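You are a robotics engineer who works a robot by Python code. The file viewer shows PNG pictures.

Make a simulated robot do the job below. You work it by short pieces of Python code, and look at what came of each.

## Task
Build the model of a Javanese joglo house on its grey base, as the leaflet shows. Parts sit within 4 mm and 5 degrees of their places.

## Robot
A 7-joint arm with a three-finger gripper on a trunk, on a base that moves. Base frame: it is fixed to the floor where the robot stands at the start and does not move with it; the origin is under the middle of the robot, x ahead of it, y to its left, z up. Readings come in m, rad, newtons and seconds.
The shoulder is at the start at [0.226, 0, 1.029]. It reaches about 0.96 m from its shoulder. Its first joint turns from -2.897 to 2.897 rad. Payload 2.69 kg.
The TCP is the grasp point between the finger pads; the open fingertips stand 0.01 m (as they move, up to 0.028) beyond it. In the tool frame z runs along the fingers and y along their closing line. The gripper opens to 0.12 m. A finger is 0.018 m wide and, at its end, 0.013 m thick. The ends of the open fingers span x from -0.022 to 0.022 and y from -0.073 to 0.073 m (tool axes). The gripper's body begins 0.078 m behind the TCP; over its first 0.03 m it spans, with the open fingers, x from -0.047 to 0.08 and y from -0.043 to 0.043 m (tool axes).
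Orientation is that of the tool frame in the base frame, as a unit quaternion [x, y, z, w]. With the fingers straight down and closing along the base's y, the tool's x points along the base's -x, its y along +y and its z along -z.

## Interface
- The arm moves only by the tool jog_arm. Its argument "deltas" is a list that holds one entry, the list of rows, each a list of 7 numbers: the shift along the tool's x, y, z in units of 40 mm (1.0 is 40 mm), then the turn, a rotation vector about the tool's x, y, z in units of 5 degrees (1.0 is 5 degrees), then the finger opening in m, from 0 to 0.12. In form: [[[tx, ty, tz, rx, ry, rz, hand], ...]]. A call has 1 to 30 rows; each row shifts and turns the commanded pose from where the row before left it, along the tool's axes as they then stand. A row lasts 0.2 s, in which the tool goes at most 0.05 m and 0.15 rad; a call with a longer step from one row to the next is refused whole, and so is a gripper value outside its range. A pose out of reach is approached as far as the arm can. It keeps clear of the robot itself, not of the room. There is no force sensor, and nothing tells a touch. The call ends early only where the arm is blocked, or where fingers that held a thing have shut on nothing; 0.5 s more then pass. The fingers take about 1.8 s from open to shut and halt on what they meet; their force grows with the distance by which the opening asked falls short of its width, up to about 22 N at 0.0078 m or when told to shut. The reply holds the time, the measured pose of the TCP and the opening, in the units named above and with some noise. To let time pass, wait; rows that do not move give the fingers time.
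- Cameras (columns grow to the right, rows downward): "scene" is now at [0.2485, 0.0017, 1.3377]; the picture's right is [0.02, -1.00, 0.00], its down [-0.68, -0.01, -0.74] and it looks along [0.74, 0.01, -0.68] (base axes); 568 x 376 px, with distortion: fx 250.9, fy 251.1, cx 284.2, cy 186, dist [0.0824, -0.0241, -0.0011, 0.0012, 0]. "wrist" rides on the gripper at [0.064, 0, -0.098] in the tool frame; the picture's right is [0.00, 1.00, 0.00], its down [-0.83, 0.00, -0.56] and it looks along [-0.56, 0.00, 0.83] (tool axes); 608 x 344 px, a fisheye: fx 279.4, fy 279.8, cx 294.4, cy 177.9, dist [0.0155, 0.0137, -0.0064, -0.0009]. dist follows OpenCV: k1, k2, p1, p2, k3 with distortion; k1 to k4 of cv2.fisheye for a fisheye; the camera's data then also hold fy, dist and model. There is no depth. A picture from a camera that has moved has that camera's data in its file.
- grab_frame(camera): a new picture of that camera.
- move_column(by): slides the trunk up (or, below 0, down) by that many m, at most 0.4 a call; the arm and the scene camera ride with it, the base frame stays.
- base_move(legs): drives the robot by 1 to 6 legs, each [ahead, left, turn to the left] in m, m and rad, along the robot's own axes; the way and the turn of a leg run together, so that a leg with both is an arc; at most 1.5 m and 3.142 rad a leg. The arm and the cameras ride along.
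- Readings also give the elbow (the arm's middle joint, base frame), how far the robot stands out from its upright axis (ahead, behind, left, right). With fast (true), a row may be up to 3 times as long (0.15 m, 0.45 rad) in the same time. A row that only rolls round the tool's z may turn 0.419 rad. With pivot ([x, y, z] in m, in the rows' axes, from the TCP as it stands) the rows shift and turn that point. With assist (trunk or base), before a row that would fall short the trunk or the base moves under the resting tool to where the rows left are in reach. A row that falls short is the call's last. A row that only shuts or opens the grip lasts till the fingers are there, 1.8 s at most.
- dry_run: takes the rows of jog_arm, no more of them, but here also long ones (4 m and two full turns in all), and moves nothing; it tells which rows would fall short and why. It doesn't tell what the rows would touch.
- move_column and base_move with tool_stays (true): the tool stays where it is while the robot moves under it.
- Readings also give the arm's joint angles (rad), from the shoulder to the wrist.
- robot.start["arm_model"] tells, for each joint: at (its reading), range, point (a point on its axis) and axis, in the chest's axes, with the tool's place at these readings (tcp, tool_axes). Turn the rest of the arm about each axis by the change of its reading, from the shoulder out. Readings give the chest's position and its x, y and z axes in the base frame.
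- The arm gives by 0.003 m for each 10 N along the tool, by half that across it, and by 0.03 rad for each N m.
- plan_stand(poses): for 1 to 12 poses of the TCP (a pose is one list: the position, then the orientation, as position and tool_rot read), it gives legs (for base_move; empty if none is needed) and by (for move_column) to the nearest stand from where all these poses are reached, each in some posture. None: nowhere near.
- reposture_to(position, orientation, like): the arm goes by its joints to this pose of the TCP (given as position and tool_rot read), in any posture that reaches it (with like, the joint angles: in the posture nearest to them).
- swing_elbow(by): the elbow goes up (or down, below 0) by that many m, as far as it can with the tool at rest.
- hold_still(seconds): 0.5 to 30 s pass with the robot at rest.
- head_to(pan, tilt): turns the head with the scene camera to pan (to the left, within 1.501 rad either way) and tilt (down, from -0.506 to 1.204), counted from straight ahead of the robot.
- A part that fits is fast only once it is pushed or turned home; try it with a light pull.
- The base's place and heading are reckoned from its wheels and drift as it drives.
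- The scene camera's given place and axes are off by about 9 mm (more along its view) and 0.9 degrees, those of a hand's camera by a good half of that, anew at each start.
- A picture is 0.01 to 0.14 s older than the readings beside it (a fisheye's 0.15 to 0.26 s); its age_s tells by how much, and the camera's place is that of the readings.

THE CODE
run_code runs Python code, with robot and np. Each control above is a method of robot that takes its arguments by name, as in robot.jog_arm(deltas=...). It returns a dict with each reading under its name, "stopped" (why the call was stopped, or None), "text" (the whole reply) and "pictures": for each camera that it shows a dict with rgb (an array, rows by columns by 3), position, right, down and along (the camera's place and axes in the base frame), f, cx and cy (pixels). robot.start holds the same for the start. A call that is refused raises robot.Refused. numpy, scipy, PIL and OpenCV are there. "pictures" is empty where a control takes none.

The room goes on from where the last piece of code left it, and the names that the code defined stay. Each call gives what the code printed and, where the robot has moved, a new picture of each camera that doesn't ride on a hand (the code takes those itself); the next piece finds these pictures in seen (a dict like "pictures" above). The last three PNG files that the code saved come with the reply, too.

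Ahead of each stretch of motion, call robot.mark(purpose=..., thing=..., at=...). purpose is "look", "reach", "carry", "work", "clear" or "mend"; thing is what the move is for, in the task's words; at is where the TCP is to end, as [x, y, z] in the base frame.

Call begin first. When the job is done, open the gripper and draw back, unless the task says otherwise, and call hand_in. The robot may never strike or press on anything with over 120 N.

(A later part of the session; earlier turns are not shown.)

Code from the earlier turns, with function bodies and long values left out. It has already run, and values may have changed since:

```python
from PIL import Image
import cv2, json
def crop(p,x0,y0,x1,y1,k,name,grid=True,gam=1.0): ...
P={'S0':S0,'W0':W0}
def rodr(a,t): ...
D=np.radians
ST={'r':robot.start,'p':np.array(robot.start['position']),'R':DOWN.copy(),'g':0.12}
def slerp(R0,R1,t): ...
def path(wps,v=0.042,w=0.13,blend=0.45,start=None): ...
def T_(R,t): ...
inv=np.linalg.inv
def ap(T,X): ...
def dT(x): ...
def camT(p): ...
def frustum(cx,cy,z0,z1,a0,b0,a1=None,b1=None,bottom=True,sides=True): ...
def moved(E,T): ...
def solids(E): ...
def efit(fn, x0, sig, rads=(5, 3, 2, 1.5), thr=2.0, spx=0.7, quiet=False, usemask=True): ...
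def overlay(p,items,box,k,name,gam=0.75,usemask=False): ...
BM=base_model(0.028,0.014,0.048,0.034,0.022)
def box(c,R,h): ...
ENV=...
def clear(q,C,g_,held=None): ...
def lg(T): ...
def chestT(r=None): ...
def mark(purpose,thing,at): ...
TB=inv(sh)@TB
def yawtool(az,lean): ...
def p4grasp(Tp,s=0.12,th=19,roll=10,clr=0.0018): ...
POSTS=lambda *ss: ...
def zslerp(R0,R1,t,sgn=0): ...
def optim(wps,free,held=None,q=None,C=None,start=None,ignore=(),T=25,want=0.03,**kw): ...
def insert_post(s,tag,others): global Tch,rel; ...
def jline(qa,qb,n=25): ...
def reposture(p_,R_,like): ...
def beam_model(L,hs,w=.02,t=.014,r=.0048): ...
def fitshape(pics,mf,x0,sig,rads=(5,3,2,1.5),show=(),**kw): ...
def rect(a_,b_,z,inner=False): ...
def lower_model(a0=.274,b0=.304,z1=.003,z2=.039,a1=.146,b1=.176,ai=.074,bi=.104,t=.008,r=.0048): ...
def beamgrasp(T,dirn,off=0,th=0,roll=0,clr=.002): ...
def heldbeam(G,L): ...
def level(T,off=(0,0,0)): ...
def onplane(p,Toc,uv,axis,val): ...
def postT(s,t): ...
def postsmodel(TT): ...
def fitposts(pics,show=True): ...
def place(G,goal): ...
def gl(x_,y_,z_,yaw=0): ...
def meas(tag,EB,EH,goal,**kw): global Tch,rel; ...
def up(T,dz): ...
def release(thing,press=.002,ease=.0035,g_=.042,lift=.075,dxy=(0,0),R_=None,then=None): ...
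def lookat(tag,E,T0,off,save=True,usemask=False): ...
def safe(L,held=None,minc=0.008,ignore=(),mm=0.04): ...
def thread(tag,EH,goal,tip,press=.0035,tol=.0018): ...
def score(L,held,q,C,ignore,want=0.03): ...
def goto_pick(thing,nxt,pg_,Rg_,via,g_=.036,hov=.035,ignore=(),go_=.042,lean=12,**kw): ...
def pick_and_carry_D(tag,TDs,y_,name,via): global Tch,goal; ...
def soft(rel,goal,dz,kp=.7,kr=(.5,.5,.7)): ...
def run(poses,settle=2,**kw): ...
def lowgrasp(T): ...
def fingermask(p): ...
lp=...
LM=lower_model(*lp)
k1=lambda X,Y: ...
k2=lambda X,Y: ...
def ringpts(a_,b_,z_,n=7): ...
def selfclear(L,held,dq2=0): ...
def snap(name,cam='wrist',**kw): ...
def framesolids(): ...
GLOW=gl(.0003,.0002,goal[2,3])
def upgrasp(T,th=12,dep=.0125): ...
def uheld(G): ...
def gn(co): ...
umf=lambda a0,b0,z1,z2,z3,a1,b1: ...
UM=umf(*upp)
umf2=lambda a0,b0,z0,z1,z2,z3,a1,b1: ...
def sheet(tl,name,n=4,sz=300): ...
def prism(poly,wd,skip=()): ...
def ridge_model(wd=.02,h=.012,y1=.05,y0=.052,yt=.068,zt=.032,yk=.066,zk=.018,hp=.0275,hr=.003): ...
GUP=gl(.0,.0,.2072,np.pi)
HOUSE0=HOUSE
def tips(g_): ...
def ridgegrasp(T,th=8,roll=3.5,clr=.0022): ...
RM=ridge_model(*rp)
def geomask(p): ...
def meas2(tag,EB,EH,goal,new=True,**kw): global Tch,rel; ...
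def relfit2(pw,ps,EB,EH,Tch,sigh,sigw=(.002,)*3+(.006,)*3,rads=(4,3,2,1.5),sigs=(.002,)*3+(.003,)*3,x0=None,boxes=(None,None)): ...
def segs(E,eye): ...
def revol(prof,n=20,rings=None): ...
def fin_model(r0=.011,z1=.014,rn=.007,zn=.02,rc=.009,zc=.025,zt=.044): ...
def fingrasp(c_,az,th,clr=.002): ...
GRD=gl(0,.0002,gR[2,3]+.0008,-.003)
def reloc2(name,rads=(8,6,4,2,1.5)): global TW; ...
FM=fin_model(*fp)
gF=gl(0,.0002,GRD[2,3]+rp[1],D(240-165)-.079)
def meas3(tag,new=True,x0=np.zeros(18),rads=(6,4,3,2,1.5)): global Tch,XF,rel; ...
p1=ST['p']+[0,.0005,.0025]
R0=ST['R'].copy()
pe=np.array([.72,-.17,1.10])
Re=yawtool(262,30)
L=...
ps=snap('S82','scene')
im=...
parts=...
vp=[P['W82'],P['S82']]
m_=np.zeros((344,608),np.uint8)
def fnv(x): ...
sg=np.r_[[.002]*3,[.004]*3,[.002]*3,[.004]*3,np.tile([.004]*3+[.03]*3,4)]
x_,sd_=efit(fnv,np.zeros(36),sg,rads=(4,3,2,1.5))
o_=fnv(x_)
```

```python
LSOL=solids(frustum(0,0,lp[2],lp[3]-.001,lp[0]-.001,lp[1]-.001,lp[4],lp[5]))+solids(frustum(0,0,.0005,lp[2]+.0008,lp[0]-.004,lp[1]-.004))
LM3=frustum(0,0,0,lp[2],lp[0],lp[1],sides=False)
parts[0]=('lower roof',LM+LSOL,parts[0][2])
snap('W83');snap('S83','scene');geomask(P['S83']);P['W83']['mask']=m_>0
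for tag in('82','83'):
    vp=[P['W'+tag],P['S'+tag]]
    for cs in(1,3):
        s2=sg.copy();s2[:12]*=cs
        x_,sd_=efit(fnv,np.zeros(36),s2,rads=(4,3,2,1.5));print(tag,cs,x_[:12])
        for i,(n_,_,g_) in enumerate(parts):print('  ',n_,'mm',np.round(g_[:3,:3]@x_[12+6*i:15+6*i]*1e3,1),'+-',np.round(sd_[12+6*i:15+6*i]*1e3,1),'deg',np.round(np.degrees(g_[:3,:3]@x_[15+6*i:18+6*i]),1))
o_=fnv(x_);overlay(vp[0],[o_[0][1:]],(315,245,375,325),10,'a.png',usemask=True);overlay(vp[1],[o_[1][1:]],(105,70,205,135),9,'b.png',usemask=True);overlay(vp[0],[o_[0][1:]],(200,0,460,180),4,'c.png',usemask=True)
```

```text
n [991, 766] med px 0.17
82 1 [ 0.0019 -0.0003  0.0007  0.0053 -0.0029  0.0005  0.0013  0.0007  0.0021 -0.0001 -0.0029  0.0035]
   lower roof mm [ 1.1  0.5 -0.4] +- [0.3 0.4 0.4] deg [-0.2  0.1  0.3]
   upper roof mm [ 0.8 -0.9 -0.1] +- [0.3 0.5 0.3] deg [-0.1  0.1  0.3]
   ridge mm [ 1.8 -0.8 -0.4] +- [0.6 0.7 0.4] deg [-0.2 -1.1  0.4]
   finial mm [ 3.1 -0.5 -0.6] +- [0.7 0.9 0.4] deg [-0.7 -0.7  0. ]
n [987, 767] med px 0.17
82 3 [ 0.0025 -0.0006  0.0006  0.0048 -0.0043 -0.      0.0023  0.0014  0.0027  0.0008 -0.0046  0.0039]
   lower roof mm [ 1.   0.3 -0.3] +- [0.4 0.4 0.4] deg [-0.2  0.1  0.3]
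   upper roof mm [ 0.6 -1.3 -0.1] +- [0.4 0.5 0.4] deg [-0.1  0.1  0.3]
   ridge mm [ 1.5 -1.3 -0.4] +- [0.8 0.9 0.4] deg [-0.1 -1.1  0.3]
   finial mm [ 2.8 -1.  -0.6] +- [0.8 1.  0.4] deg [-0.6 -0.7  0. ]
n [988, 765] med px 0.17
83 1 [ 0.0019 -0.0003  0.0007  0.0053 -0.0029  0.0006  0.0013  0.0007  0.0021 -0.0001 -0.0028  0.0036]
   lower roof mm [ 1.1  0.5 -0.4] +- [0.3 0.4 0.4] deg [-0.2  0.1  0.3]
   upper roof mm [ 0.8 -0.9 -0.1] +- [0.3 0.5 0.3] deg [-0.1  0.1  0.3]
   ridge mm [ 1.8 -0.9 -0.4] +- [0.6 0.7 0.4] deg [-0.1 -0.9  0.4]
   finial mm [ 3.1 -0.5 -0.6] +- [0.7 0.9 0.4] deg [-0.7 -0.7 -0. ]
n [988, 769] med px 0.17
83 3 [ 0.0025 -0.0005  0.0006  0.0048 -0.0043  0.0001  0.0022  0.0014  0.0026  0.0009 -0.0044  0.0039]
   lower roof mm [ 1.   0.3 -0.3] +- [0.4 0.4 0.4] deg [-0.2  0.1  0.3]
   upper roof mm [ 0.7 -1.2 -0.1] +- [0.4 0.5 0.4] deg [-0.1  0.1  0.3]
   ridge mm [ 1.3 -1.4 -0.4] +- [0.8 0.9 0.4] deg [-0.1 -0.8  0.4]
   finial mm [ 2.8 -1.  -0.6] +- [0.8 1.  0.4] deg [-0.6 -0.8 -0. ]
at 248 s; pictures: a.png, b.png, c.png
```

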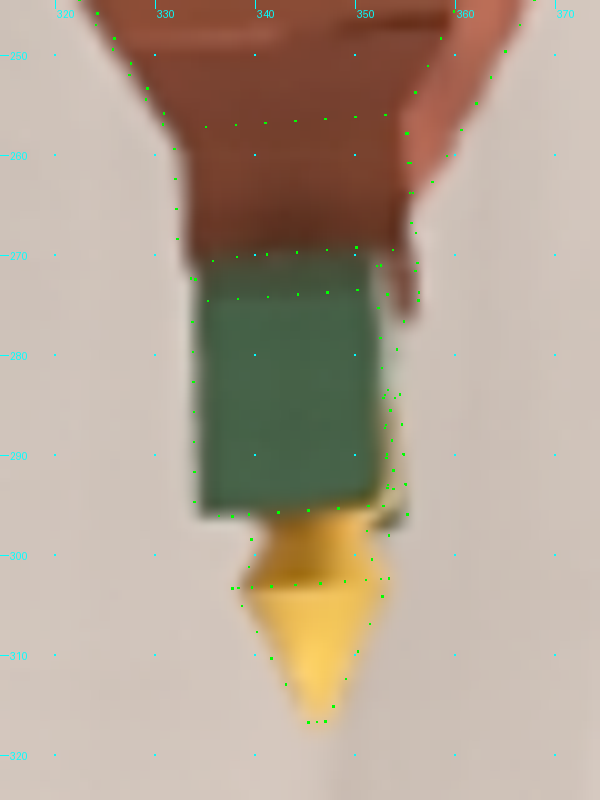

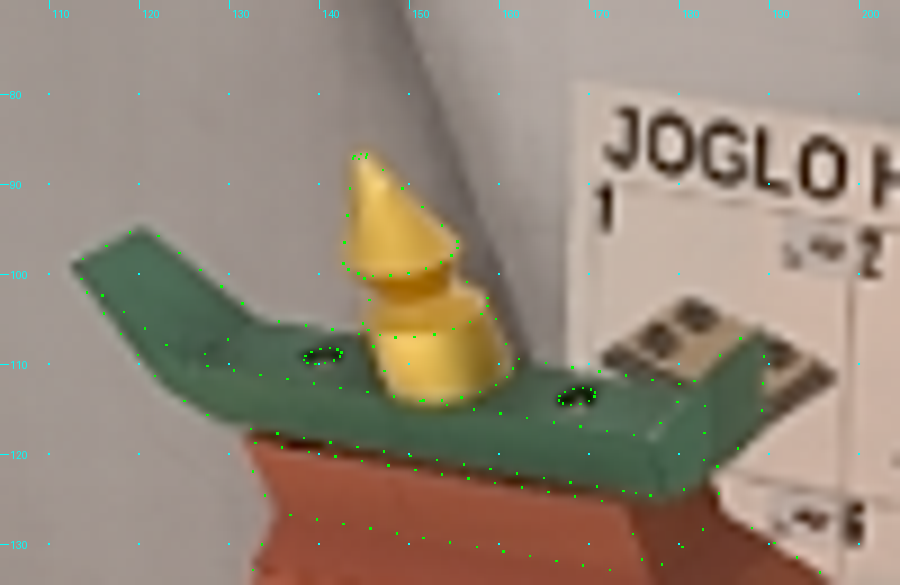

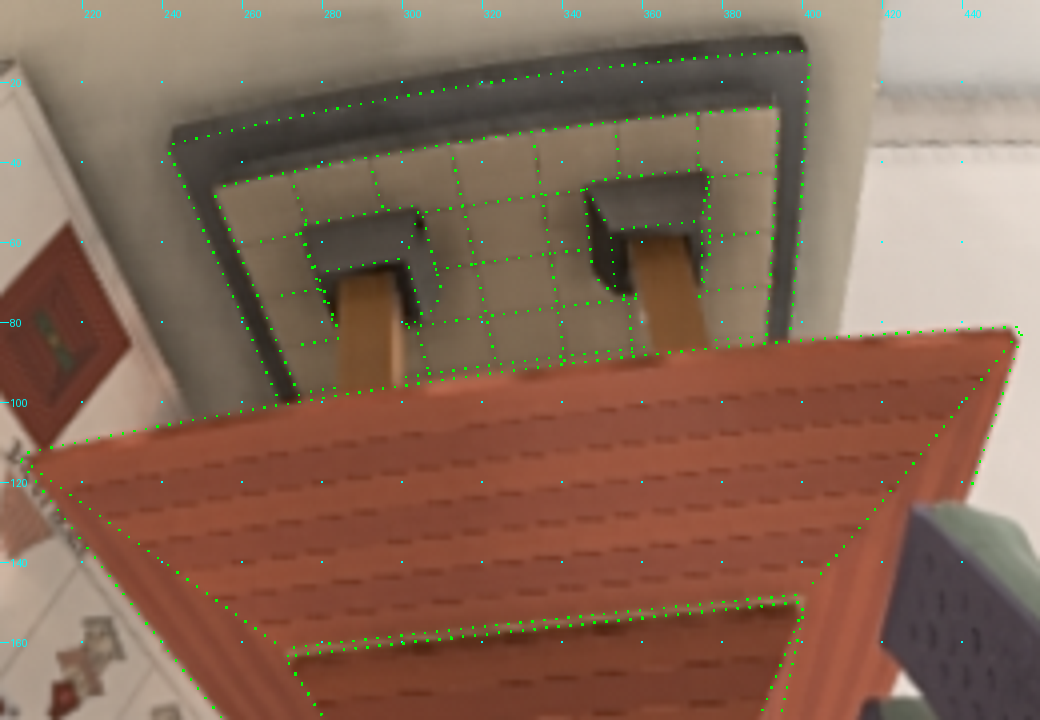

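```python
def vfit(keys,nparts,cs=1,lev=.001):
    vs=[P[k_] for k_ in keys];n_=len(vs)
    def fn_(x):
        Ts_=[T_(np.eye(3),g_[:3,3])@dT(x[6*i:6+6*i])@T_(g_[:3,:3],[0,0,0]) for i,(_,_,g_) in enumerate(parts)];Ms=[moved(m,T) for (_,m,_),T in zip(parts,Ts_)]
        return [(p,BM+sum(Ms[:nparts[i]],[])+solids(HOUSE0[75:131]),inv(camT(p)@dT(x[24+6*i:30+6*i]))@TB) for i,p in enumerate(vs)]
    s2=np.r_[np.tile([.004,.004,.001,lev,lev,.02],4),np.tile([.002]*3+[.004]*3,n_)*cs];s2[23]=1e-4
    x,sd=efit(fn_,np.zeros(len(s2)),s2,rads=(4,3,2,1.5),quiet=True);print(keys)
    for i in range(max(nparts)):print('  ',parts[i][0],np.round(x[6*i:6*i+3]*1e3,1),'+-',np.round(sd[6*i:6*i+2]*1e3,1),'yaw %.1f'%np.degrees(x[6*i+5]))
    return x
for k_ in('S73','S65','S56'):P[k_]['mask']=np.zeros((376,568),bool)
P['S56']['mask'][:215,100:185]=True
vfit(['S56'],[1]);vfit(['S65'],[2]);vfit(['S73'],[3]);vfit(['S74'],[3]);vfit(['S82'],[4]);vfit(['W82'],[4]);vfit(['W82','S82'],[4,4]);x_=vfit(['W82','S82','S73'],[4,4,3])
```

```text
['S56']
   lower roof [ 1.3  0.7 -0.9] +- [0.5 0.5] yaw 0.3
['S65']
   lower roof [ 2.6  2.4 -2.7] +- [0.5 0.5] yaw 0.4
   upper roof [-4.  -3.5  2.3] +- [0.6 0.5] yaw 0.1
['S73']
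   lower roof [ 2.8  2.6 -3. ] +- [0.5 0.5] yaw 0.3
   upper roof [-3.7 -3.2  1.8] +- [0.5 0.5] yaw 0.1
   ridge [-1.3 -1.4  0.1] +- [1.2 0.9] yaw 0.2
['S74']
   lower roof [ 1.3  0.9 -0.3] +- [0.6 0.6] yaw 0.2
   upper roof [-0.  -0.3  0.1] +- [0.6 0.7] yaw 0.9
   ridge [-0.6 -0.9  0.1] +- [1.4 1.4] yaw 0.2
['S82']
   lower roof [ 1.3  1.2 -0.5] +- [0.6 0.7] yaw 0.2
   upper roof [-0.  -0.3  0.2] +- [0.6 0.7] yaw 0.8
   ridge [ 0.4 -0.9  0.3] +- [1.4 1.4] yaw 0.5
   finial [ 2.3 -0.1 -0. ] +- [1.7 1.7] yaw -0.0
['W82']
   lower roof [ 0.8 -0.  -0.2] +- [0.3 0.5] yaw 0.2
   upper roof [ 0.8 -2.4  0.4] +- [0.3 0.6] yaw 0.3
   ridge [ 2.5 -1.6 -0.2] +- [0.5 2.7] yaw -0.8
   finial [ 2.6  1.9 -0.1] +- [0.5 3.5] yaw -0.0
['W82', 'S82']
   lower roof [ 0.9  0.4 -0.2] +- [0.2 0.3] yaw 0.2
   upper roof [ 0.7 -1.1  0. ] +- [0.3 0.4] yaw 0.3
   ridge [ 1.1 -1.2 -0.2] +- [0.4 0.7] yaw 0.5
   finial [ 2.4 -0.9 -0.3] +- [0.5 0.7] yaw 0.0
['W82', 'S82', 'S73']
   lower roof [ 1.   0.3 -0.4] +- [0.2 0.3] yaw 0.2
   upper roof [ 0.4 -0.9 -0.1] +- [0.2 0.3] yaw 0.3
   ridge [ 0.7 -0.5 -0.4] +- [0.4 0.5] yaw 0.5
   finial [ 2.  -0.7 -0.4] +- [0.4 0.6] yaw 0.0
at 248 s; pictures: none, as the robot has not moved
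```

Request:
hand_in()

```text
Handed in.
```

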